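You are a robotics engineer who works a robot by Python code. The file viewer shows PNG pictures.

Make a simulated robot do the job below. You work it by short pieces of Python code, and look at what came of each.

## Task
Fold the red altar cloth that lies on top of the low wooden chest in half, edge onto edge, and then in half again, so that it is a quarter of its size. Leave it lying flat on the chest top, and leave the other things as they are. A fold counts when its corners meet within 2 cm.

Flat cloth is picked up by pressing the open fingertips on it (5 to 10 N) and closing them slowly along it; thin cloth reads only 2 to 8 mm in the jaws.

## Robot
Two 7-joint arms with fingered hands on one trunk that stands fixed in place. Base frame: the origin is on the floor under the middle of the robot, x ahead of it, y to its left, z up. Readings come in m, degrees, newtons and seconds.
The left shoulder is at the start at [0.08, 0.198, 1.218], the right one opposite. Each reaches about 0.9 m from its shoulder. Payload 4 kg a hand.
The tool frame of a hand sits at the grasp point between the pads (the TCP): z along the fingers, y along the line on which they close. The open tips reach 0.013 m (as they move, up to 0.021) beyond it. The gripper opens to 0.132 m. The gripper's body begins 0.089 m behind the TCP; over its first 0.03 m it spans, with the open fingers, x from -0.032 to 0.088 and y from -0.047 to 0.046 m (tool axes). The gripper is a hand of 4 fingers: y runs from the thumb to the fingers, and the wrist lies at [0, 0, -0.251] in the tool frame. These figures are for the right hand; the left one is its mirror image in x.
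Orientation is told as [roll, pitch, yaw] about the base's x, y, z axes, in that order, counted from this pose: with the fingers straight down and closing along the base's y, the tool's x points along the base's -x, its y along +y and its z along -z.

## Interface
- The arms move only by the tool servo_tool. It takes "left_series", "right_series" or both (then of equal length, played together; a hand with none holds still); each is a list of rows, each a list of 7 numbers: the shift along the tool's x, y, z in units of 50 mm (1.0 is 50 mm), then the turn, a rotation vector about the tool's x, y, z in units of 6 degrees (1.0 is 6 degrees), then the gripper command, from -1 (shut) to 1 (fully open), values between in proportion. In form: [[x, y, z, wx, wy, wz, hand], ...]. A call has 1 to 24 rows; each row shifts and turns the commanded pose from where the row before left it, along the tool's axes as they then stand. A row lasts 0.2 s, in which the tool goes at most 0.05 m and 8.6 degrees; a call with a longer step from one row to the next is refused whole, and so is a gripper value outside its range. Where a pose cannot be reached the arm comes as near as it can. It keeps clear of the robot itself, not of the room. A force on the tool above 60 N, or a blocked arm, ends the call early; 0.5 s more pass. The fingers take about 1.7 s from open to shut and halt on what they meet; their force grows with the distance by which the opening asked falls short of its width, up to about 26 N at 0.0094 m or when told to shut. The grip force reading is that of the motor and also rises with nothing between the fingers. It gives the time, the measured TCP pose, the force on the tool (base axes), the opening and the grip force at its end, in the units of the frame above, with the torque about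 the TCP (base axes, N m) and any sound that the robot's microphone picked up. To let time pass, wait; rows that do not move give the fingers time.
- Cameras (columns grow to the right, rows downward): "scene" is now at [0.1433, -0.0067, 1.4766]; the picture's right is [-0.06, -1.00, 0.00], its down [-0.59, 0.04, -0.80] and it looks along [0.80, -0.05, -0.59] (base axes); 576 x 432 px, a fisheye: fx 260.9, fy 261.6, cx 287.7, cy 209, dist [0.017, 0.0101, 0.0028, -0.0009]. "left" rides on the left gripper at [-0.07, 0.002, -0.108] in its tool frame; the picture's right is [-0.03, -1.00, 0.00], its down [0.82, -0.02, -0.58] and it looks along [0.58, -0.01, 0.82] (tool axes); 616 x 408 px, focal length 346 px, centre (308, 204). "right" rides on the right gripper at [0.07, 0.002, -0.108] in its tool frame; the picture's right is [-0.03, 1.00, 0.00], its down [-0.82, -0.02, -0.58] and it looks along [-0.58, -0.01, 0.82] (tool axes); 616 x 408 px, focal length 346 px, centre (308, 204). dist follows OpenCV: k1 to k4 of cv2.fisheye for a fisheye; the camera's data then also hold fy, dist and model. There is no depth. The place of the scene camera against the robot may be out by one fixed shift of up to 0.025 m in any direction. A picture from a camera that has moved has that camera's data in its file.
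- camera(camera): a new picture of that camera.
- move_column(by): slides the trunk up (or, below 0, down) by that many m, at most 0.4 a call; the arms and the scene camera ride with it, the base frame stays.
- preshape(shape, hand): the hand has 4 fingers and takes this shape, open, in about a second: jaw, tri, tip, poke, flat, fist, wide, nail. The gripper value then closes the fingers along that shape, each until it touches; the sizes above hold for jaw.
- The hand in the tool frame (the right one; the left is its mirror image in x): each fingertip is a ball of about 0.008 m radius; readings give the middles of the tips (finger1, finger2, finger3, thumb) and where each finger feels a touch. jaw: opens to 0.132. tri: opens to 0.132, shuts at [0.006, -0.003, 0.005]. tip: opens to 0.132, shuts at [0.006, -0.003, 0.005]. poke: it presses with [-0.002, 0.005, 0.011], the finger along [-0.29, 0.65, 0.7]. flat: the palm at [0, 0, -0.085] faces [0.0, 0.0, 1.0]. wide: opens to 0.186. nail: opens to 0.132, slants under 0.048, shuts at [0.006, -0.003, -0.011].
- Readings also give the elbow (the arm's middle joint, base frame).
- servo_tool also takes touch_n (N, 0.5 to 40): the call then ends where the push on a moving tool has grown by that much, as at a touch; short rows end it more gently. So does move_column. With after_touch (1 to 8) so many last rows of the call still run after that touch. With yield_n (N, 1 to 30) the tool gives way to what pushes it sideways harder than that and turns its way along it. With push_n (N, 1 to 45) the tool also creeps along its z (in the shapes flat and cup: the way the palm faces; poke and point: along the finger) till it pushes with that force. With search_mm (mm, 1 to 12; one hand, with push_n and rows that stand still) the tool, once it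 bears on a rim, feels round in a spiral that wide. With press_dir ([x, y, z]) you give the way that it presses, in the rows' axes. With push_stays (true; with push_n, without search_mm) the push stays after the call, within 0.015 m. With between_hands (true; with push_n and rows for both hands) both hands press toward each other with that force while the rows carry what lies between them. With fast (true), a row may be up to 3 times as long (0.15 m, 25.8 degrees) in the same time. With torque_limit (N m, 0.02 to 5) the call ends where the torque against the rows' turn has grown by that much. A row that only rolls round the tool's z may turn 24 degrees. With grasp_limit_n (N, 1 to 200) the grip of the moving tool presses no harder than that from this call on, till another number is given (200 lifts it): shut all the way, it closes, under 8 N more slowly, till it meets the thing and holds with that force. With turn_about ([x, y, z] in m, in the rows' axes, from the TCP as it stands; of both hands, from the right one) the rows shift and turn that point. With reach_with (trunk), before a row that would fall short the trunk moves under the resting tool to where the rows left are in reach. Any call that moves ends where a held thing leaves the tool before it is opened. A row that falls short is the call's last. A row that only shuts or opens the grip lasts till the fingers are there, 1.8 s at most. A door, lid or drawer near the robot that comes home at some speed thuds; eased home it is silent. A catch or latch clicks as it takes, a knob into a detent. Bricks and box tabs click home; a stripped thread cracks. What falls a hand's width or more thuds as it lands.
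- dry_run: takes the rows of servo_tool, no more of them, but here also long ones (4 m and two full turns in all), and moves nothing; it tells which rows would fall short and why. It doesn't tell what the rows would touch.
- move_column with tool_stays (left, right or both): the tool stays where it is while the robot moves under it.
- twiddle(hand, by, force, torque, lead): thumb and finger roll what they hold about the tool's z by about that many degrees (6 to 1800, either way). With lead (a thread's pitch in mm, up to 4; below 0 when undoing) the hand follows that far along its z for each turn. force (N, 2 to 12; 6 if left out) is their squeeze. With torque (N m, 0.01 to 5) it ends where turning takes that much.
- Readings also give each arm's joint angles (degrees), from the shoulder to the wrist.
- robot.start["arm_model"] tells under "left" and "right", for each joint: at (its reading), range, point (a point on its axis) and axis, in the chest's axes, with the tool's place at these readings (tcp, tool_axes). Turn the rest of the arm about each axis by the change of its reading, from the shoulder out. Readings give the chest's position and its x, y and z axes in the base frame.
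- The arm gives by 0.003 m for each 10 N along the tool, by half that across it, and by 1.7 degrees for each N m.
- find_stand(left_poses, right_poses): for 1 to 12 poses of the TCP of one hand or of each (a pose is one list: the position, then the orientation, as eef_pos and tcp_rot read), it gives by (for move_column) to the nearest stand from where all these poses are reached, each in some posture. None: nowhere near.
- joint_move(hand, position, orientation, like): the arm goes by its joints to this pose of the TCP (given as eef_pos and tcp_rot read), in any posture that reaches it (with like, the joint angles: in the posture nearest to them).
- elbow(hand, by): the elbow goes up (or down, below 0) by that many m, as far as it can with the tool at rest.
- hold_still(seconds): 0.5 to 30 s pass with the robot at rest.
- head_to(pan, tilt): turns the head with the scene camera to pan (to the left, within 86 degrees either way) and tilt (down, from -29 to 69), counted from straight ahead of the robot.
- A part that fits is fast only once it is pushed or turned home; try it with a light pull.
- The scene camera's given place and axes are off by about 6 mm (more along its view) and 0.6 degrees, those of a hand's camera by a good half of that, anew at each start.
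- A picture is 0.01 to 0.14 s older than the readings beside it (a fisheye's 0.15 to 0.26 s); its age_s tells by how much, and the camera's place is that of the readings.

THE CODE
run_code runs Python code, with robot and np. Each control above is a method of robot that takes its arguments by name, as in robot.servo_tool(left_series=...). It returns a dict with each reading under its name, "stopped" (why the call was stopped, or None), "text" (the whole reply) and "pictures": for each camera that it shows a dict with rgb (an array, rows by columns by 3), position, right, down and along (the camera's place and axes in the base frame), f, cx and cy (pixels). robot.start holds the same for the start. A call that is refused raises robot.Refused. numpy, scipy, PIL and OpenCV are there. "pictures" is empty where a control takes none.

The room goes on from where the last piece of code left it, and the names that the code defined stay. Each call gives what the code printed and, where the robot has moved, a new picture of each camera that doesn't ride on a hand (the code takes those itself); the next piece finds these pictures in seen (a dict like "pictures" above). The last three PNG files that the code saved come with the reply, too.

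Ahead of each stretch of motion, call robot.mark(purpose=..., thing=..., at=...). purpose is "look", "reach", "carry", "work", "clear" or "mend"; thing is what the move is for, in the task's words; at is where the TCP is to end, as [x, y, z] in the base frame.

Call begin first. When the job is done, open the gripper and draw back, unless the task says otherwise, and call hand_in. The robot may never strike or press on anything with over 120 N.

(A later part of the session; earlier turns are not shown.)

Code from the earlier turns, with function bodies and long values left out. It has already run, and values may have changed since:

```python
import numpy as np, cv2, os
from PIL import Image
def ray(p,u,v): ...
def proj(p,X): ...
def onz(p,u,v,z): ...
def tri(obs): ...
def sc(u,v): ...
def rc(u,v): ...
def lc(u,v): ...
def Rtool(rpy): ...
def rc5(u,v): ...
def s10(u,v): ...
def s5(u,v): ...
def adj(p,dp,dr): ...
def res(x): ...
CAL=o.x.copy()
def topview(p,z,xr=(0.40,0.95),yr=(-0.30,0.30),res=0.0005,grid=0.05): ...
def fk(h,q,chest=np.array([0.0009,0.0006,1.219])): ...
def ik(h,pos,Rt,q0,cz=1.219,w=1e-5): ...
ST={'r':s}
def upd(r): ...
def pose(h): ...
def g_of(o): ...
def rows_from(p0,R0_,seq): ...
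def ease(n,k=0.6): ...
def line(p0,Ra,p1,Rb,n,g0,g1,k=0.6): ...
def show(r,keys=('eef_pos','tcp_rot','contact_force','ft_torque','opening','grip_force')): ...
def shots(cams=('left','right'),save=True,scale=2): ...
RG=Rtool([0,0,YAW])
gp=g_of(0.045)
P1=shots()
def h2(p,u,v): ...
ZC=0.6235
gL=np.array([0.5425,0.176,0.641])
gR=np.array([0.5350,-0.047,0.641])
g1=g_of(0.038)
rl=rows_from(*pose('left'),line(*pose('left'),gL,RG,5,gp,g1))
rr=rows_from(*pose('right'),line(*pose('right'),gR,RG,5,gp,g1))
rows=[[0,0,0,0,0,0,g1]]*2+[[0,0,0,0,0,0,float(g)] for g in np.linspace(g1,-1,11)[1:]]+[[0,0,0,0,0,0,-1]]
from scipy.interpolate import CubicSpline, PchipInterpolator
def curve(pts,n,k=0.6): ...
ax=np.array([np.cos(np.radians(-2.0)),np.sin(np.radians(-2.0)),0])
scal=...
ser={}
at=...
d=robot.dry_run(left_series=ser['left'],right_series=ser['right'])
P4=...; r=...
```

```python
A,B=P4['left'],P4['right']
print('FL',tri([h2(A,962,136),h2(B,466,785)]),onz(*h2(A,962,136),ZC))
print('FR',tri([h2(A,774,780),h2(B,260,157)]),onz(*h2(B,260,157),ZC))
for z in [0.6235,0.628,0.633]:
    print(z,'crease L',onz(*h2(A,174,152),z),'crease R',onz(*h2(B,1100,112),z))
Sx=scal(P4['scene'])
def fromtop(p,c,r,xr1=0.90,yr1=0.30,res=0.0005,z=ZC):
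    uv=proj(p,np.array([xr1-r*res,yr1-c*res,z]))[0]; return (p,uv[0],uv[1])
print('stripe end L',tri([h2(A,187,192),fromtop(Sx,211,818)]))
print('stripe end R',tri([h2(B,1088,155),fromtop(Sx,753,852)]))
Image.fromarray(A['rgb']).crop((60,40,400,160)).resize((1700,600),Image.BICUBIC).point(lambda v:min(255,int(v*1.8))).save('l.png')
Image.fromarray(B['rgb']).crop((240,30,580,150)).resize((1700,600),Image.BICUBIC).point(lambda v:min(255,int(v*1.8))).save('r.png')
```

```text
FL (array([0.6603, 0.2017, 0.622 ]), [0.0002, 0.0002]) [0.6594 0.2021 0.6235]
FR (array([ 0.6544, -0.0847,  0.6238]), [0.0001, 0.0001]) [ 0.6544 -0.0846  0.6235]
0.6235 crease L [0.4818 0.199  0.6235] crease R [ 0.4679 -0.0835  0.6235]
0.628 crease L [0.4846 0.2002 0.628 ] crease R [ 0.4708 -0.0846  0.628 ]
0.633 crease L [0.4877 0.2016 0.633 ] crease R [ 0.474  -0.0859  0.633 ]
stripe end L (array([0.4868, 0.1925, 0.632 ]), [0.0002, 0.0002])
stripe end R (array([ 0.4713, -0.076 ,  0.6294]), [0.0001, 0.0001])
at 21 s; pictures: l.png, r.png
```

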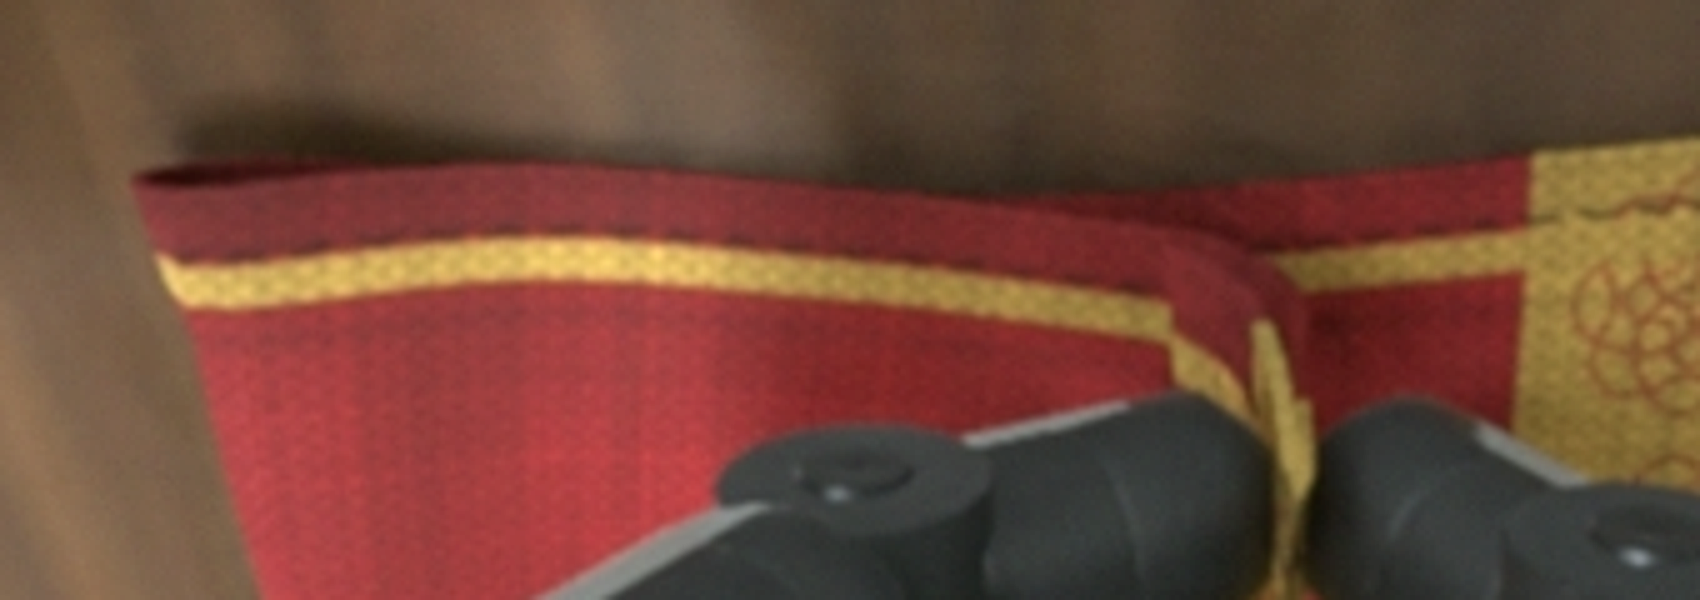

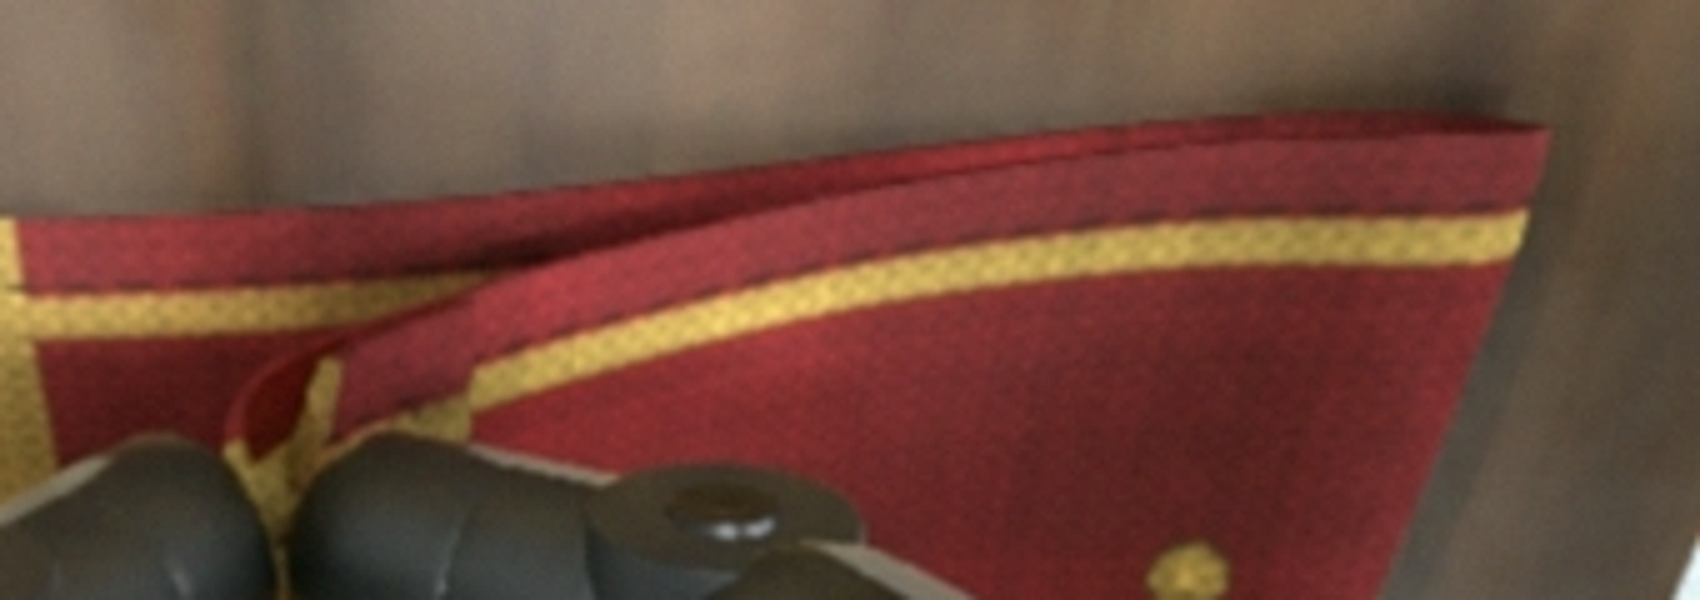

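```python
RL=Rtool([0,0,87.0])
ser={}
for h,tg in [('left',[0.616,0.169,0.646]),('right',[0.599,-0.054,0.646])]:
    p,R=pose(h)
    seq=line(p,R,np.array(tg),RL,7,-1,-1)
    ser[h]=rows_from(p,R,seq)
robot.mark(purpose='work',thing='red altar cloth, first fold: lay the edge onto the far edge',at=[0.616,0.169,0.646])
r=upd(robot.servo_tool(left_series=ser['left'],right_series=ser['right'])); show(r)
P5=shots(('left','right'))
```

```text
t 23.1 stopped None chest [0.0039, 0.0004, 1.1115]
left eef_pos=[0.6144, 0.1692, 0.6443] tcp_rot=[0.2, -0.2, 86.9] contact_force=[-0.4, -0.8, 0.5] ft_torque=[-0.03, 0.01, 0.0] opening=0.0081 grip_force=25.8
right eef_pos=[0.5991, -0.0551, 0.6462] tcp_rot=[-0.2, -0.4, 87.1] contact_force=[-0.7, 1.4, 0.1] ft_torque=[0.0, -0.01, -0.03] opening=0.0108 grip_force=25.2
at 23 s; pictures: scene, left.png, right.png
```

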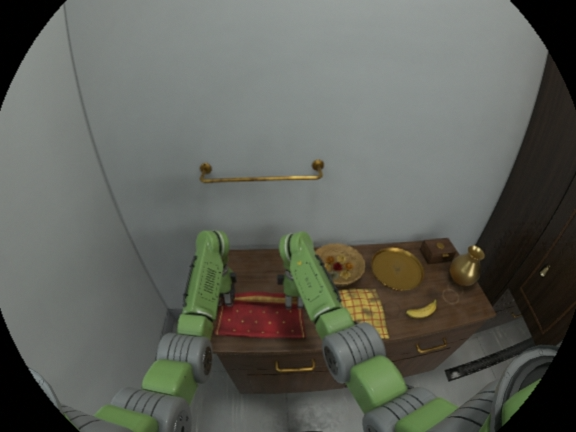

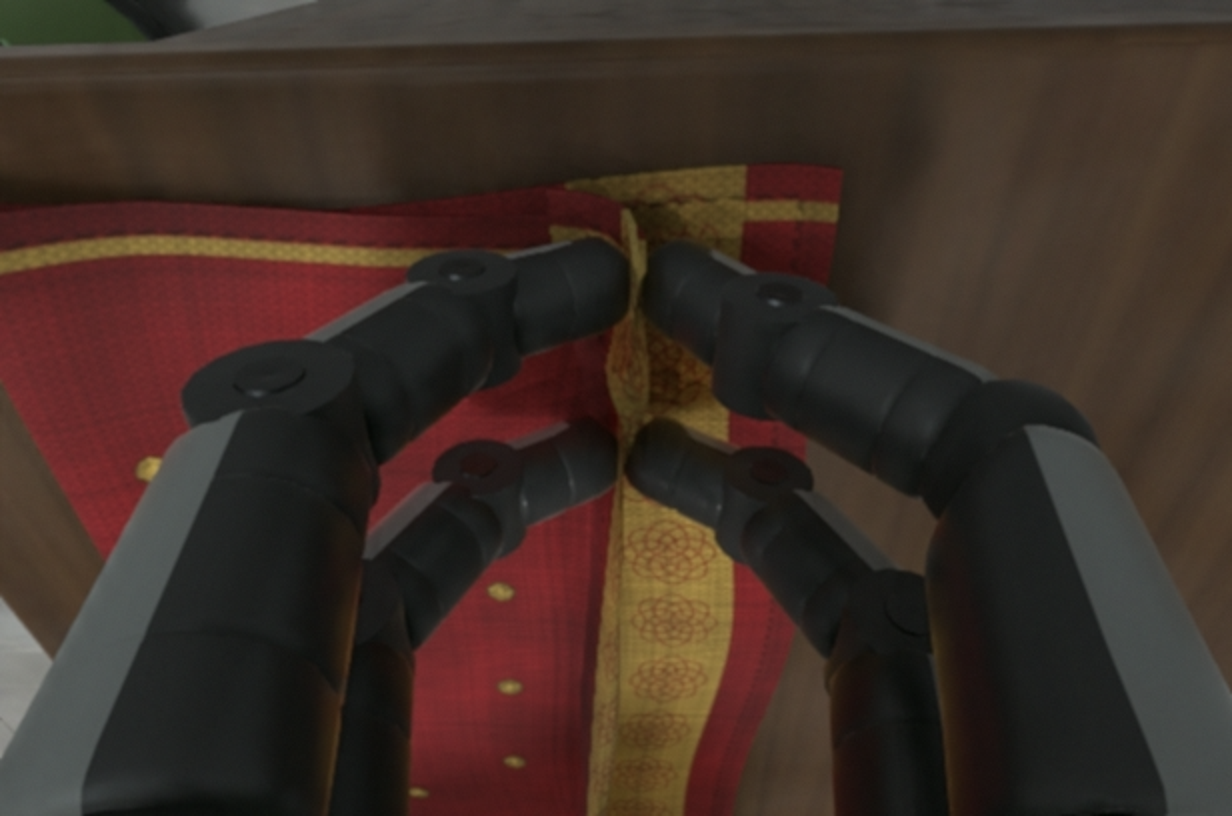

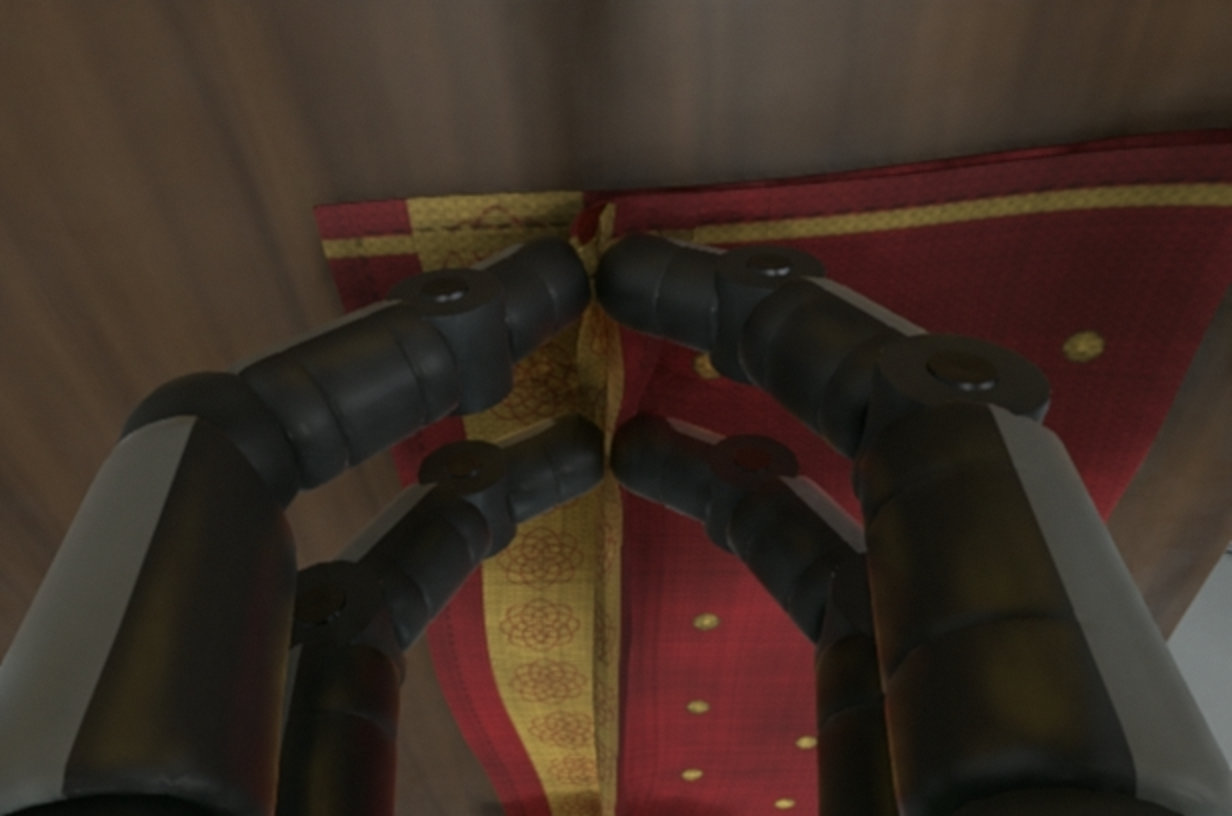

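```python
fw=np.array([np.cos(np.radians(-2.5)),np.sin(np.radians(-2.5)),0])
ser={}
for h in ['left','right']:
    p,R=pose(h); p0=p.copy(); p0[2]=0.6455
    seq=[(p0+fw*max(0,o-0.006)/2,R,g_of(o)) for o in [0.008,0.016,0.026,0.036,0.046,0.056]]
    ser[h]=rows_from(p,R,seq)
    if h=='left': at=seq[-1][0]
robot.mark(purpose='work',thing='red altar cloth, first fold: let the hem unroll onto the far edge',at=at.tolist())
r=upd(robot.servo_tool(left_series=ser['left'],right_series=ser['right'])); show(r)
P6=shots(('left','right'))
```

```text
t 25.0 stopped None chest [0.004, 0.0004, 1.1115]
left eef_pos=[0.6409, 0.1683, 0.6467] tcp_rot=[0.1, -0.3, 86.9] contact_force=[0.0, 0.0, 0.1] ft_torque=[0.03, 0.03, 0.0] opening=0.0529 grip_force=0.0
right eef_pos=[0.6233, -0.0555, 0.6439] tcp_rot=[-0.2, -0.4, 87.1] contact_force=[0.7, -0.2, -0.5] ft_torque=[0.02, 0.01, -0.02] opening=0.0527 grip_force=0.1
at 25 s; pictures: scene, left.png, right.png
```

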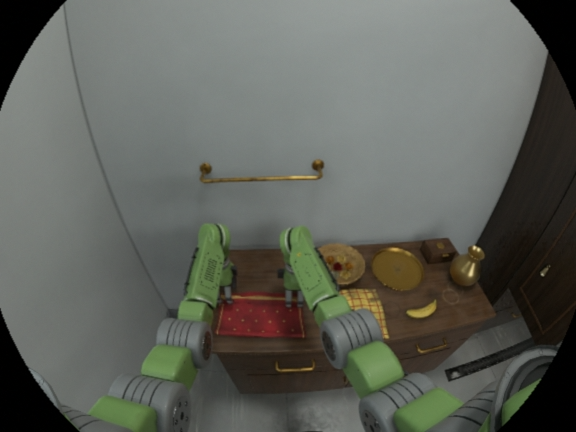

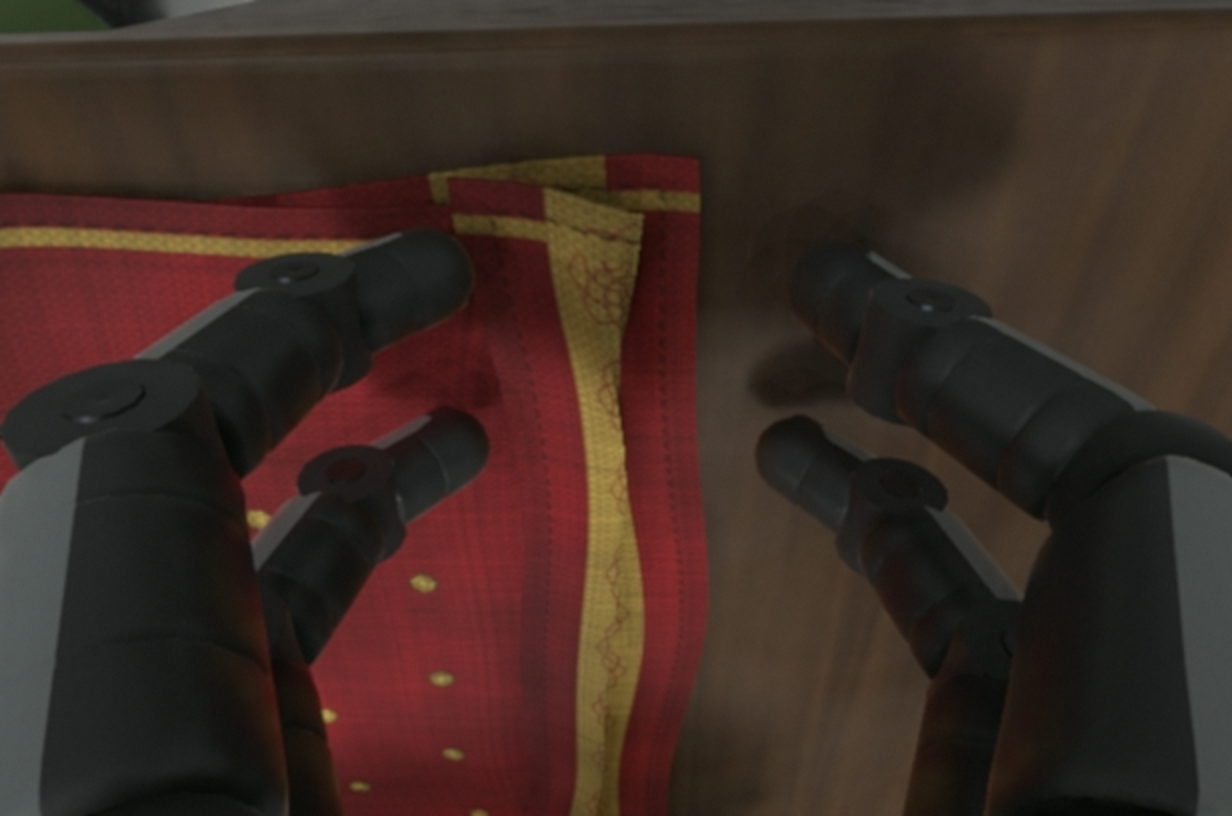

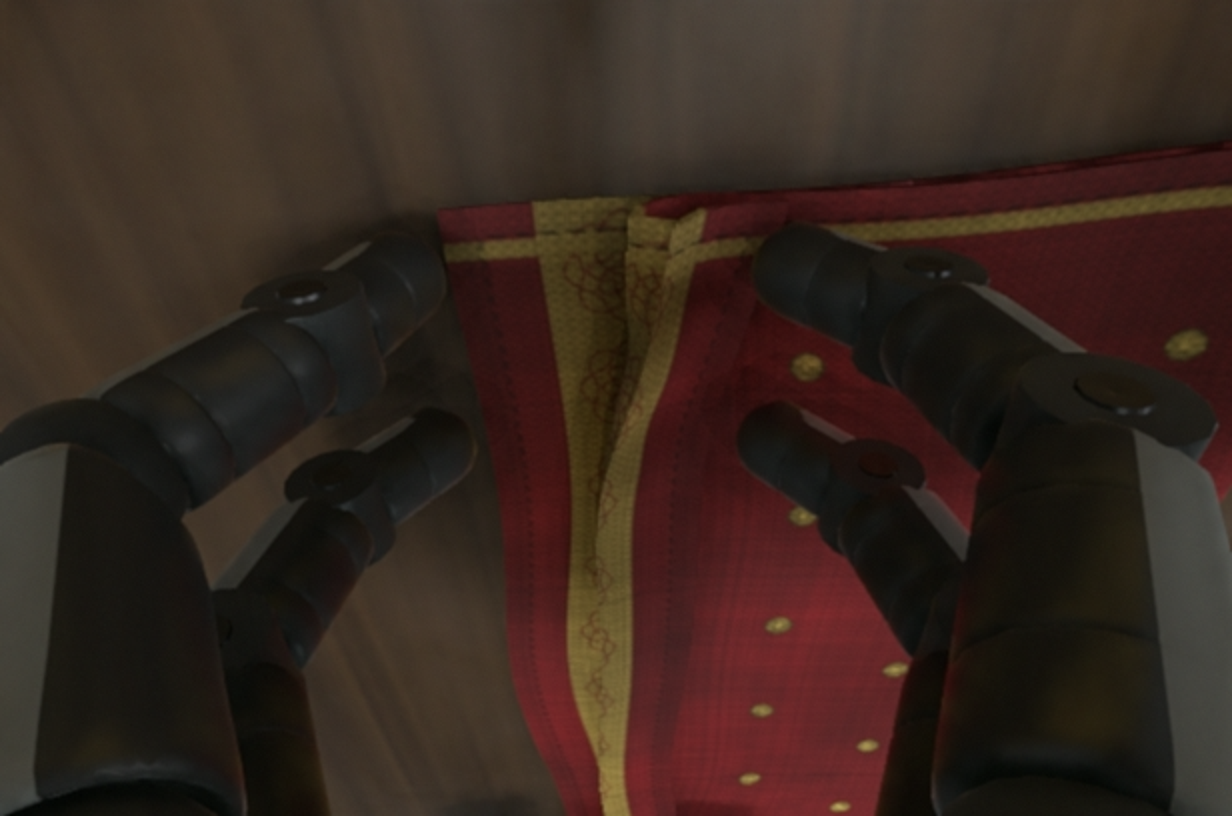

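```python
A,B=P6['left'],P6['right']
def crop(p,box,k,name,gain=1.9):
    Image.fromarray(p['rgb']).crop(box).resize(((box[2]-box[0])*k,(box[3]-box[1])*k),Image.BICUBIC).point(lambda v:min(255,int(v*gain))).save(name)
crop(A,(180,60,400,260),6,'l.png'); crop(B,(200,80,420,280),6,'r.png',2.3)
for z in [0.626,0.632]:
    print(z,'L flap corner',onz(*h2(A,448,178),z),'band',onz(*h2(A,543,188),z),'crease',onz(*h2(A,643,213),z),'bottom corner',onz(*h2(A,699,158),ZC))
    print(z,'R flap corner',onz(*h2(B,789,203),z),'band',onz(*h2(B,706,209),z),'crease',onz(*h2(B,630,208),z),'bottom corner',onz(*h2(B,438,209),ZC))
Sx=scal(robot.camera(camera='scene')['pictures']['scene'])
Image.fromarray(topview(Sx,ZC,xr=(0.42,0.72),yr=(-0.14,0.26),res=0.0003,grid=0.02)).save('topS.png')
```

```text
0.626 L flap corner [0.611  0.2005 0.626 ] band [0.6283 0.1982 0.626 ] crease [0.6469 0.1929 0.626 ] bottom corner [0.6574 0.2021 0.6235]
0.626 R flap corner [ 0.5892 -0.0812  0.626 ] band [ 0.6045 -0.0812  0.626 ] crease [ 0.6185 -0.0824  0.626 ] bottom corner [ 0.6548 -0.0841  0.6235]
0.632 L flap corner [0.6125 0.2023 0.632 ] band [0.629  0.2001 0.632 ] crease [0.6467 0.195  0.632 ] bottom corner [0.6574 0.2021 0.6235]
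0.632 R flap corner [ 0.5905 -0.0834  0.632 ] band [ 0.6051 -0.0834  0.632 ] crease [ 0.6184 -0.0846  0.632 ] bottom corner [ 0.6548 -0.0841  0.6235]
at 25 s; pictures: l.png, r.png, topS.png
```

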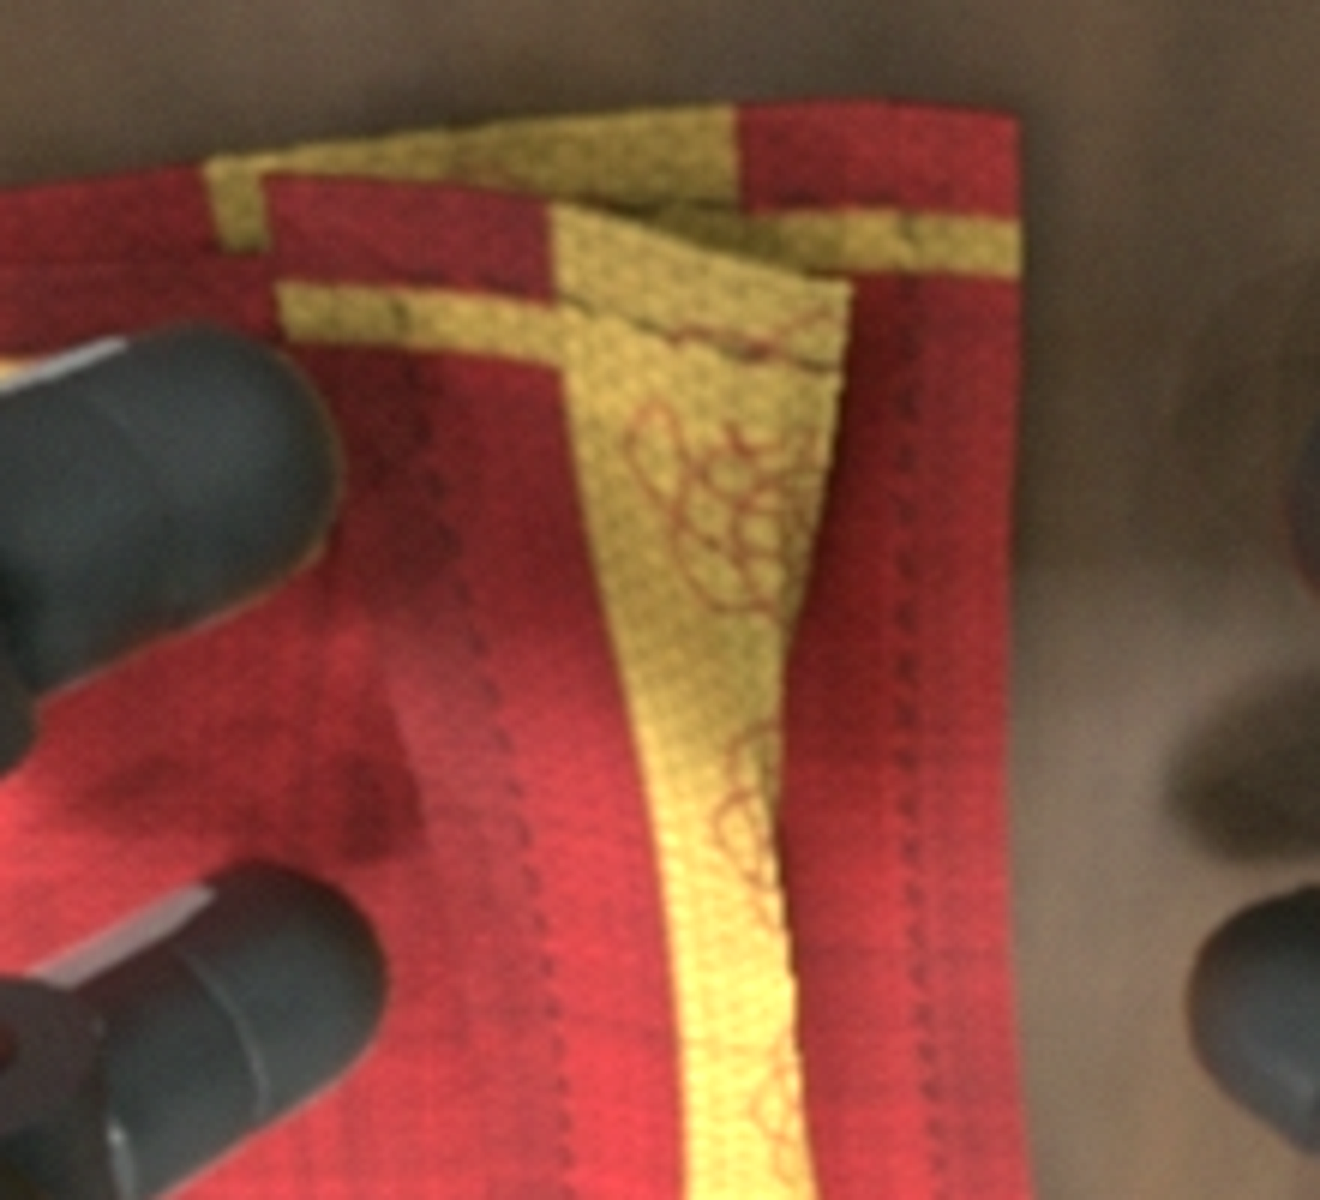

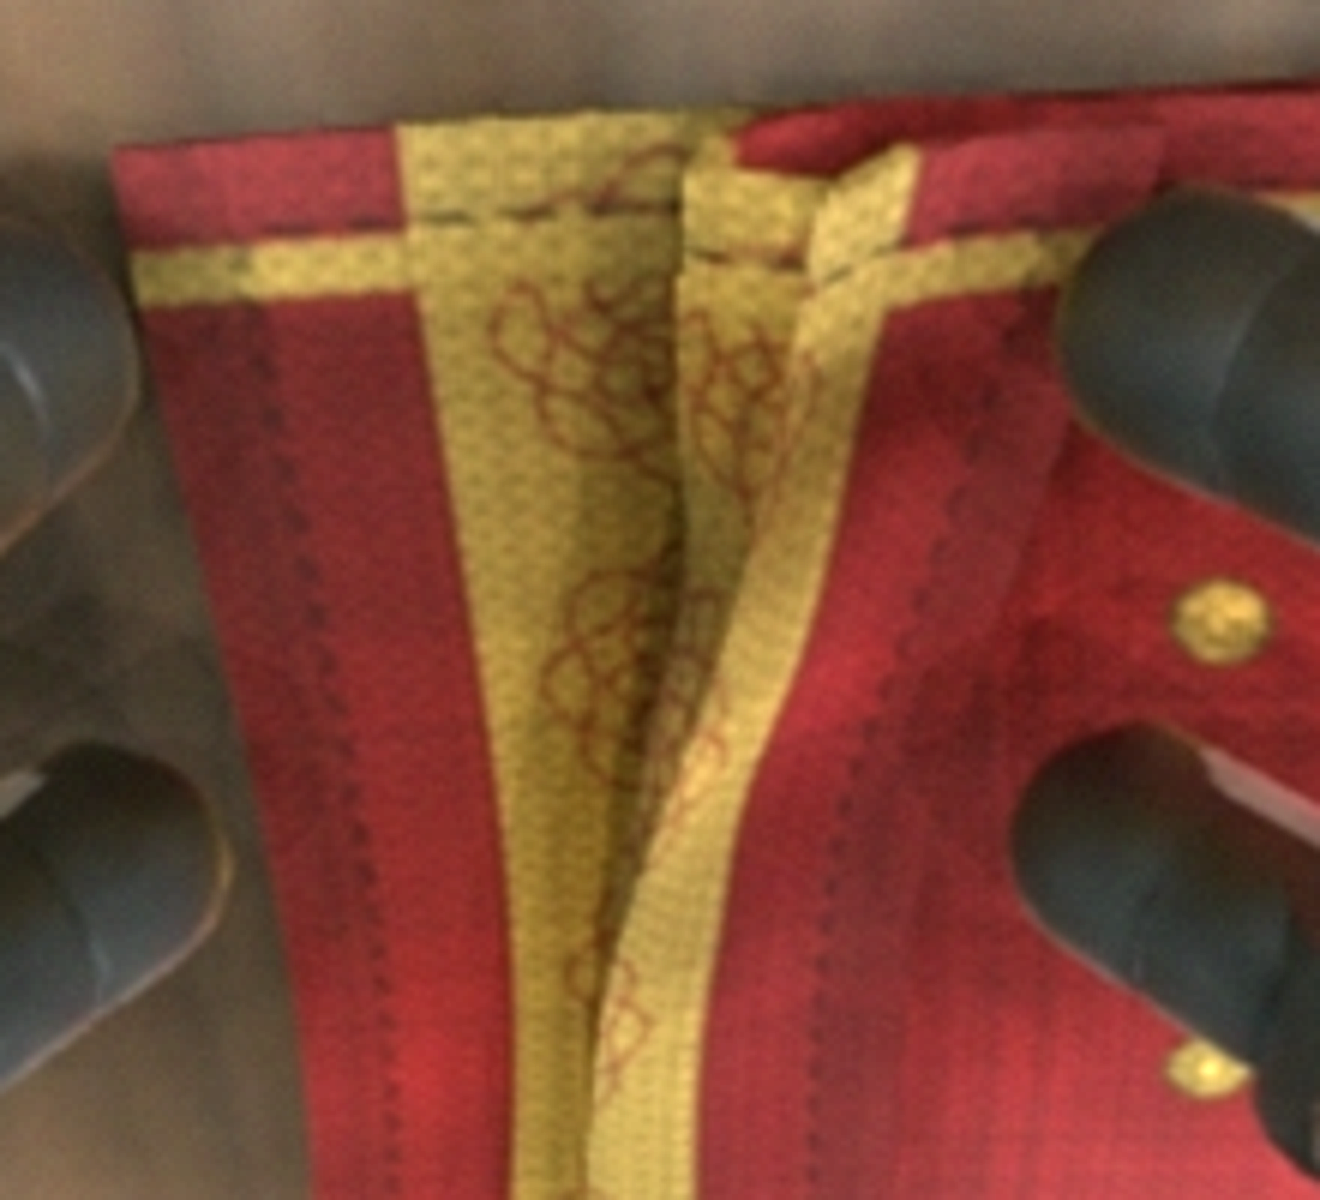

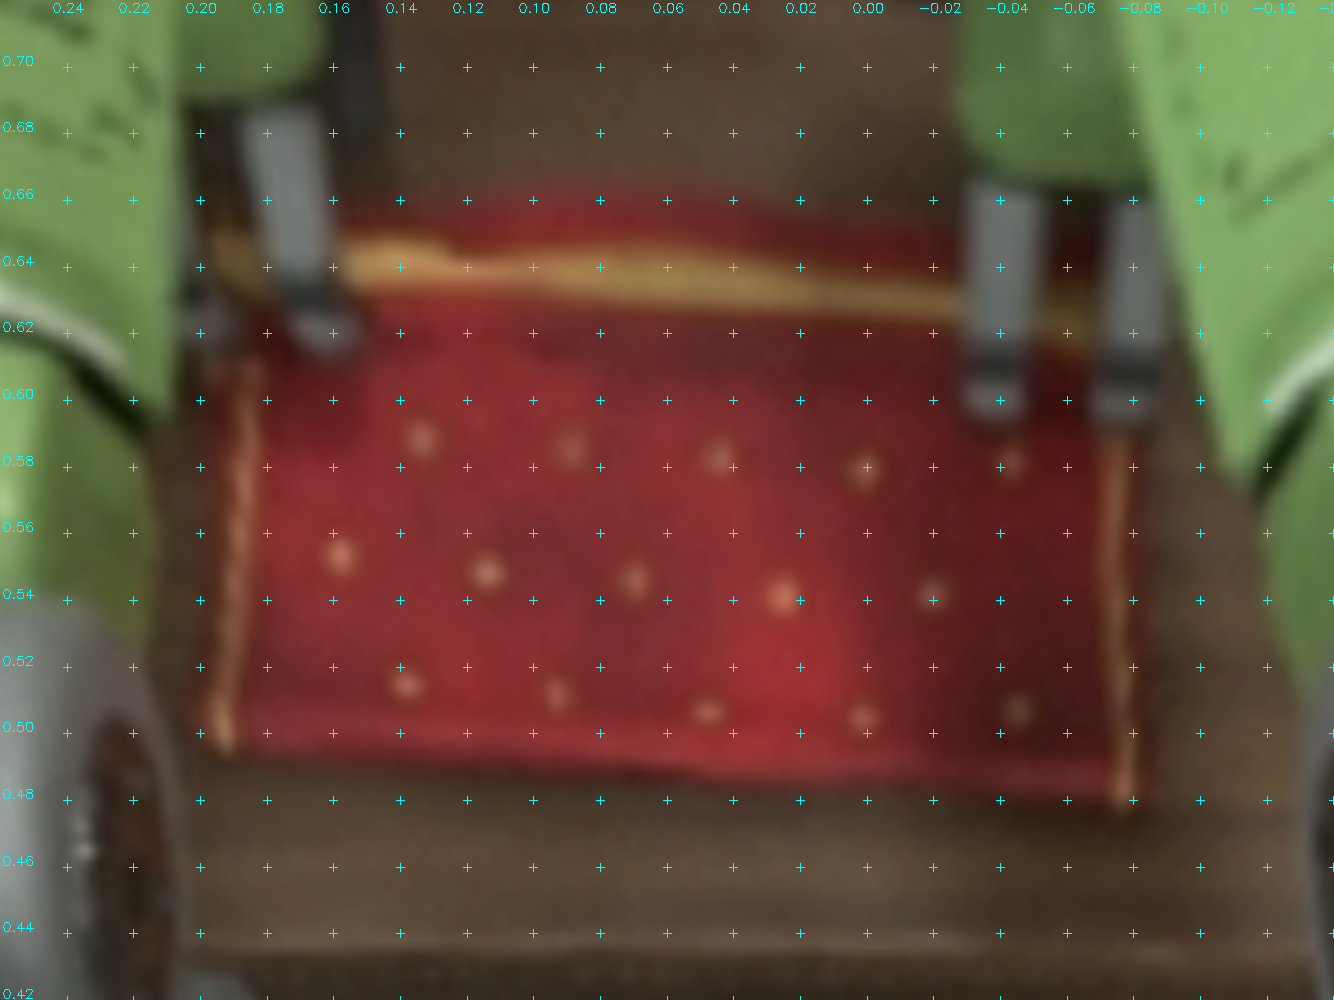

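```python
for a,b in [((422,583),(750,778)),((441,679),(762,710)),((453,754),(778,625)),((359,787),(895,670)),((328,716),(868,746))]:
    print(tri([h2(A,*a),h2(B,*b)]))
# earlier single-layer reference
A1,B1=P1['left'],P1['right']
for a,b in [((781,604),(442,553)),((995,321),(400,736))]:
    print('single',tri([h2(A1,*a),h2(B1,*b)]))
print(ST['r']['left_fingertips'],ST['r']['right_fingertips'])
print(ST['r']['text'])
tl=topview(A,0.628,xr=(0.56,0.70),yr=(-0.10,0.22),res=0.0002,grid=0.02)
tr=topview(B,0.628,xr=(0.56,0.70),yr=(-0.10,0.22),res=0.0002,grid=0.02)
Image.fromarray(np.vstack([tl,tr])).point(lambda v:min(255,int(v*1.4))).save('top.png')
```

```text
(array([0.5913, 0.1051, 0.6389]), [0.0003, 0.0003])
(array([0.5892, 0.0651, 0.639 ]), [0.0004, 0.0004])
(array([0.5865, 0.0258, 0.6392]), [0.0008, 0.0008])
(array([0.5605, 0.0293, 0.6509]), [0.0002, 0.0002])
(array([0.5615, 0.0664, 0.6503]), [0.0006, 0.0006])
single (array([0.5944, 0.0473, 0.624 ]), [0.0003, 0.0003])
single (array([0.6369, 0.1585, 0.6234]), [0.0004, 0.0004])
[[-0.0182, 0.0339, 0.005], [0.0186, 0.0349, 0.005], [0.0176, -0.0337, 0.0049], [-0.0183, -0.0358, 0.0048]] [[0.0187, 0.0341, 0.0051], [-0.0179, 0.0347, 0.0061], [-0.0181, -0.0352, 0.0058], [0.018, -0.0353, 0.0058]]
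time_s: 25.0
left_eef_pos: [0.6409, 0.1683, 0.6467]
left_tcp_rot: [0.1, -0.3, 86.9]
left_contact_force: [0.0, 0.0, 0.1]
left_ft_torque: [0.03, 0.03, 0.0]
left_opening: 0.0529
left_grip_force: 0.0
left_shape: jaw
left_fingertips: [[-0.0182, 0.0339, 0.005], [0.0186, 0.0349, 0.005], [0.0176, -0.0337, 0.0049], [-0.0183, -0.0358, 0.0048]]
left_joint angles: [-3.2, 35.6, 15.7, 45.9, 138.9, 120.0, -40.8]
left_elbow: [0.3298, 0.1832, 0.8999]
right_eef_pos: [0.6233, -0.0555, 0.6439]
right_tcp_rot: [-0.2, -0.4, 87.1]
right_contact_force: [0.7, -0.2, -0.5]
right_ft_torque: [0.02, 0.01, -0.02]
right_opening: 0.0527
right_grip_force: 0.1
right_shape: jaw
right_fingertips: [[0.0187, 0.0341, 0.0051], [-0.0179, 0.0347, 0.0061], [-0.0181, -0.0352, 0.0058], [0.018, -0.0353, 0.0058]]
right_joint angles: [-14.5, 29.8, 34.2, 27.9, 144.1, 111.3, -18.7]
right_elbow: [0.3227, -0.1348, 0.9246]
left joints allow a turn about the tool's z of: [140.0, -210.0]
right joints allow a turn about the tool's z of: [190.0, -160.0]
trunk travel left (down, up): [-0.521, 0.319]
chest position: [0.004, 0.0004, 1.1115]
chest axes: [[1.0, 0.0, -0.0036], [0.0, 1.0, -0.0003], [0.0036, 0.0003, 1.0]]
head pan, tilt: [-3.5, 36.4]
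at 25 s; pictures: top.png
```

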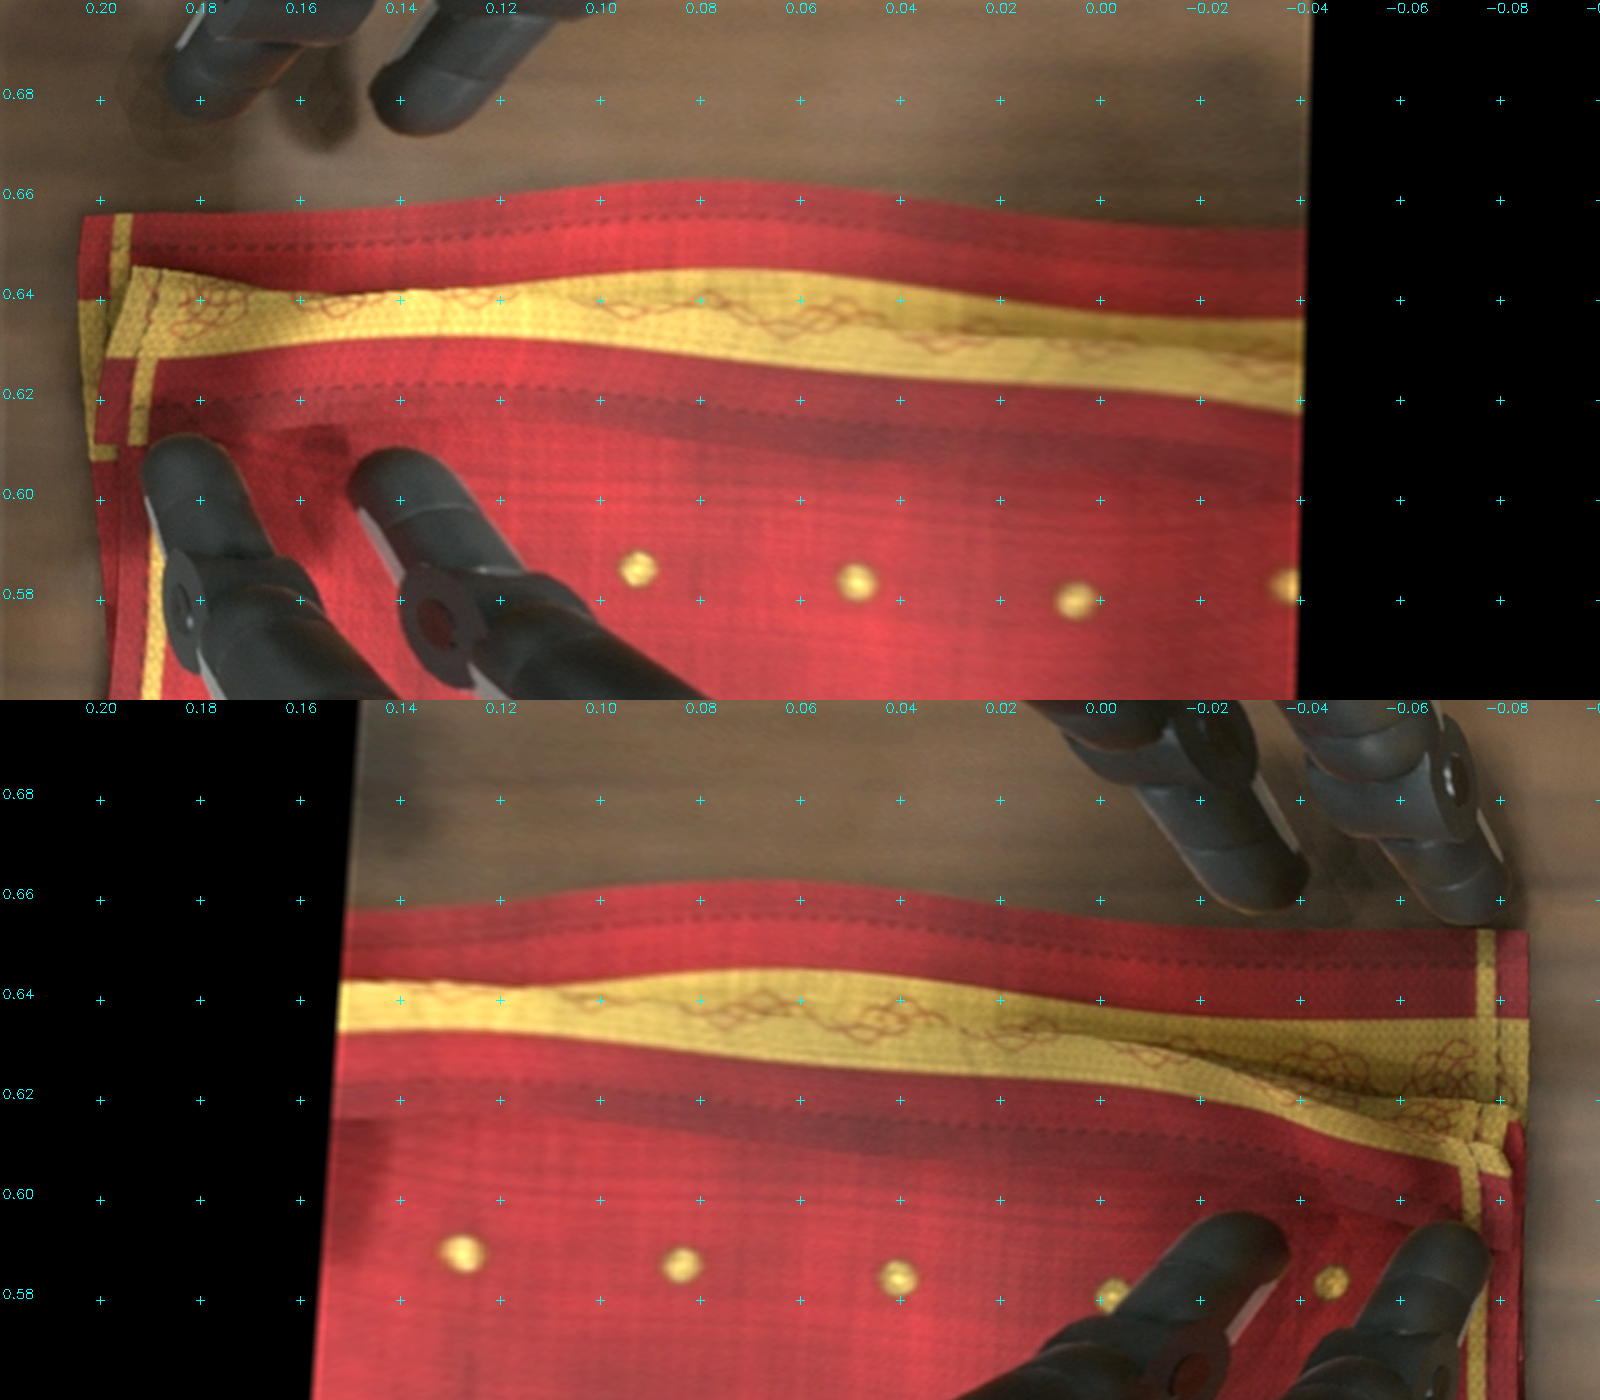

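```python
go=g_of(0.056)
ser={}
for h in ['left','right']:
    p,R=pose(h)
    pts=[p,np.r_[(p+fw*0.006)[:2],0.6412],np.r_[(p+fw*0.028)[:2],0.641]]
    ser[h]=rows_from(p,R,[(q,RL,go) for q in curve(pts,7,0.3)])
    if h=='left': at=pts[-1]
robot.mark(purpose='mend',thing='folded-back hem of the red altar cloth',at=at.tolist())
r=upd(robot.servo_tool(left_series=ser['left'],right_series=ser['right'])); show(r)
P7=shots(('left','right'))
```

```text
t 26.9 stopped None chest [0.0041, 0.0004, 1.1115]
left eef_pos=[0.6677, 0.1669, 0.642] tcp_rot=[-0.4, -0.2, 86.9] contact_force=[-0.1, 0.5, -0.7] ft_torque=[0.0, 0.0, 0.01] opening=0.0554 grip_force=0.0
right eef_pos=[0.6515, -0.0583, 0.6411] tcp_rot=[0.0, 0.2, 87.0] contact_force=[-0.3, -0.3, -0.4] ft_torque=[-0.01, -0.01, -0.03] opening=0.0546 grip_force=0.0
at 27 s; pictures: scene, left.png, right.png
```

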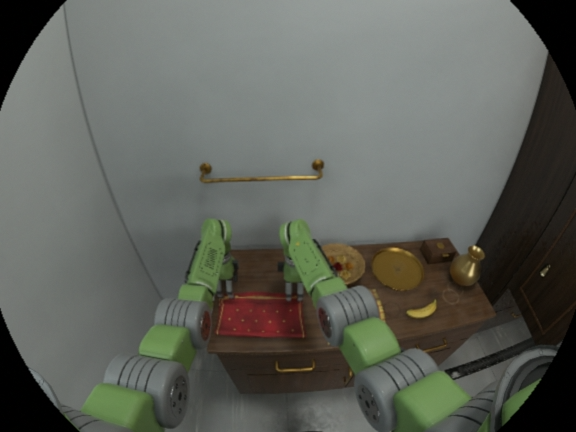

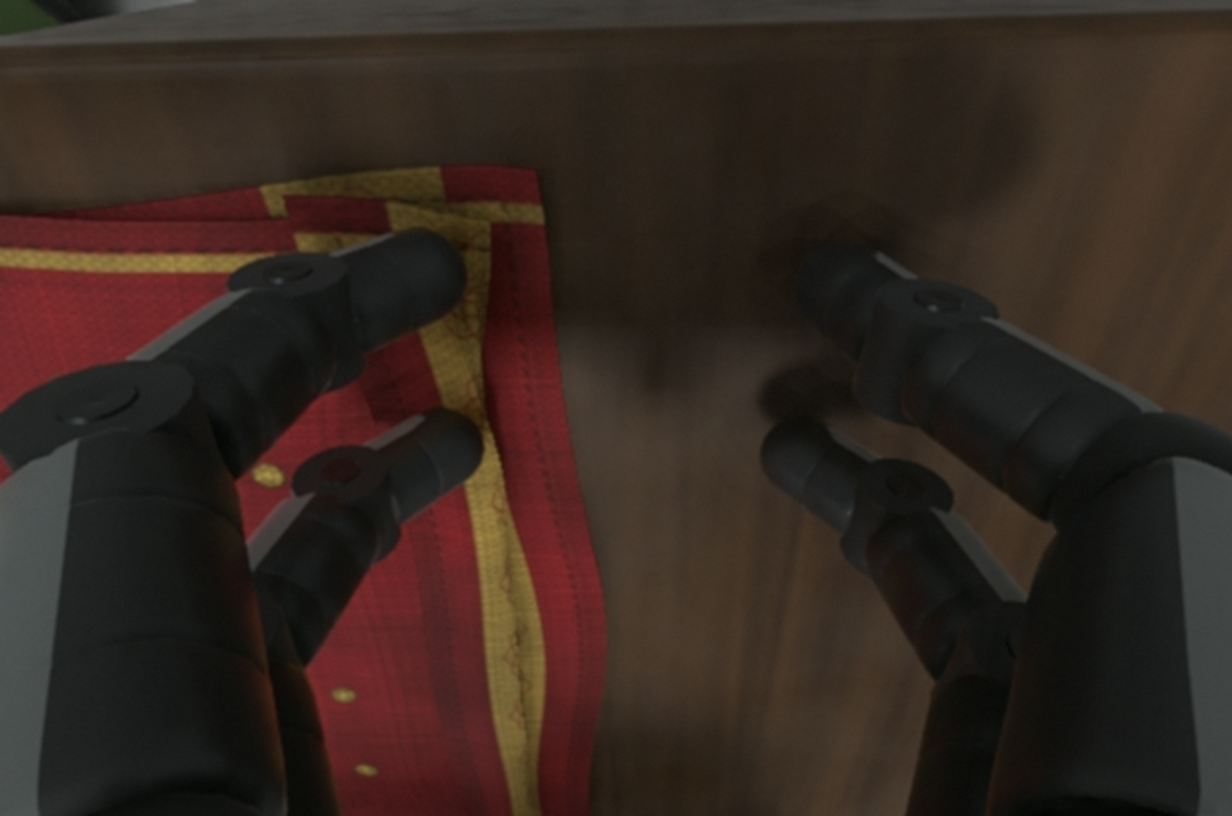

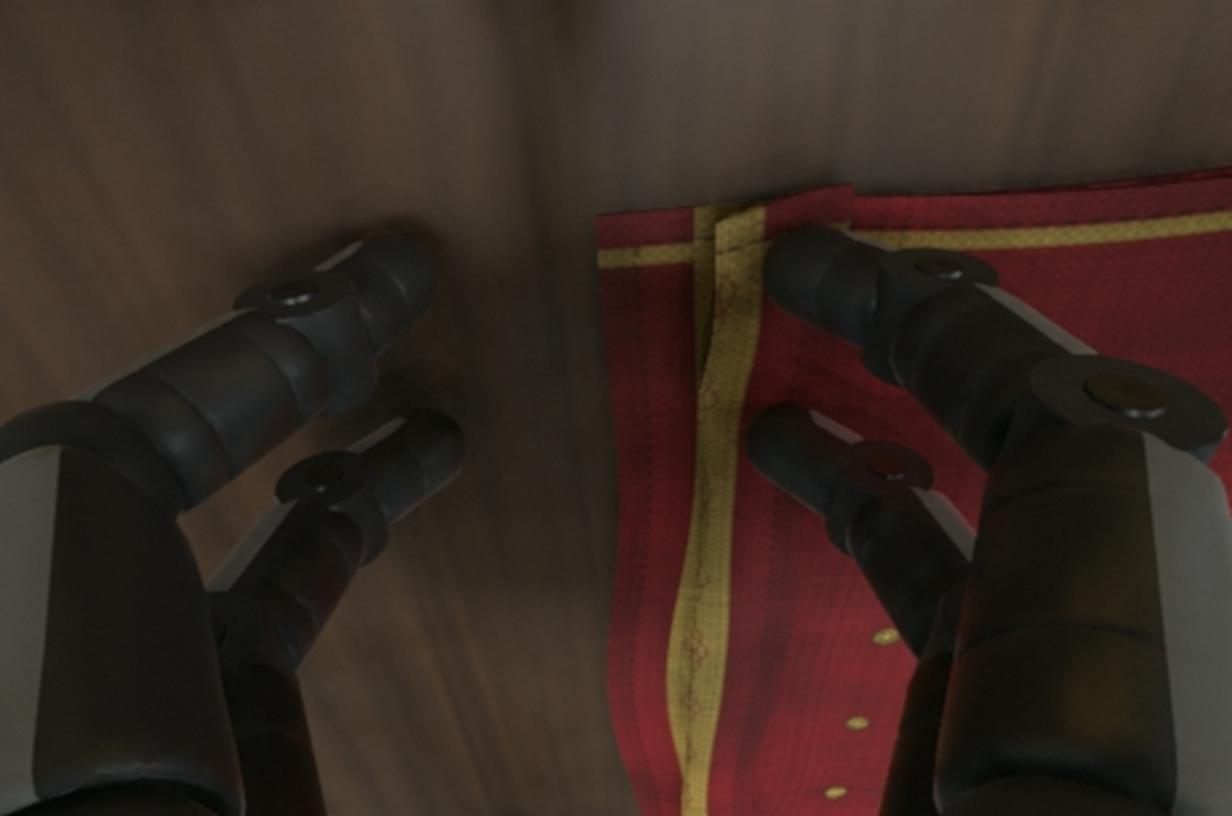

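```python
ser={}
for h,xb in [('left',0.651),('right',0.6465)]:
    p,R=pose(h)
    b=p+fw*(xb-p[0])
    P=lambda d,z:np.r_[(b+fw*d)[:2],z]
    seq=[(p+(b-p)*0.5+[0,0,0.001],RL,go),(P(0,0.6425),RL,go),(P(0,0.6395),RL,go),(P(0.001,0.6387),RL,go)]+[(P(d,0.6387),RL,go) for d in [0.005,0.010,0.015,0.020]]
    ser[h]=rows_from(p,R,seq)
    if h=='left': at=seq[-1][0]
robot.mark(purpose='mend',thing='folded-back hem of the red altar cloth',at=at.tolist())
r=upd(robot.servo_tool(left_series=ser['left'],right_series=ser['right'])); print(r['text'])
P8=shots(('left','right'))
```

```text
time_s: 29.6
left_eef_pos: [0.6717, 0.1681, 0.636]
left_tcp_rot: [0.3, 0.5, 86.8]
left_contact_force: [0.4, 0.1, 0.2]
left_ft_torque: [0.01, 0.01, 0.02]
left_opening: 0.0555
left_grip_force: 0.0
left_shape: jaw
left_fingertips: [[-0.0183, 0.0357, 0.0051], [0.0177, 0.0358, 0.0061], [0.0187, -0.0351, 0.0049], [-0.0188, -0.0362, 0.0039]]
left_joint angles: [-2.8, 50.2, 4.6, 33.4, 146.2, 107.2, -34.5]
left_elbow: [0.3661, 0.1847, 0.9371]
right_eef_pos: [0.666, -0.0607, 0.6381]
right_tcp_rot: [0.0, 0.2, 87.0]
right_contact_force: [0.6, 0.5, 0.9]
right_ft_torque: [0.0, -0.03, 0.01]
right_opening: 0.0547
right_grip_force: 0.0
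right_shape: jaw
right_fingertips: [[0.0177, 0.0359, 0.0043], [-0.0182, 0.0355, 0.0047], [-0.0173, -0.0363, 0.0059], [0.0181, -0.0355, 0.0059]]
right_joint angles: [-13.4, 53.1, 10.8, 18.2, 149.6, 98.6, -13.8]
right_elbow: [0.374, -0.1284, 0.9657]
left joints allow a turn about the tool's z of: [140.0, -200.0]
right joints allow a turn about the tool's z of: [180.0, -160.0]
trunk travel left (down, up): [-0.521, 0.319]
chest position: [0.0048, 0.001, 1.1115]
chest axes: [[1.0, 0.0, -0.0038], [0.0, 1.0, -0.0004], [0.0038, 0.0004, 1.0]]
head pan, tilt: [-3.5, 36.4]
at 30 s; pictures: scene, left.png, right.png
```

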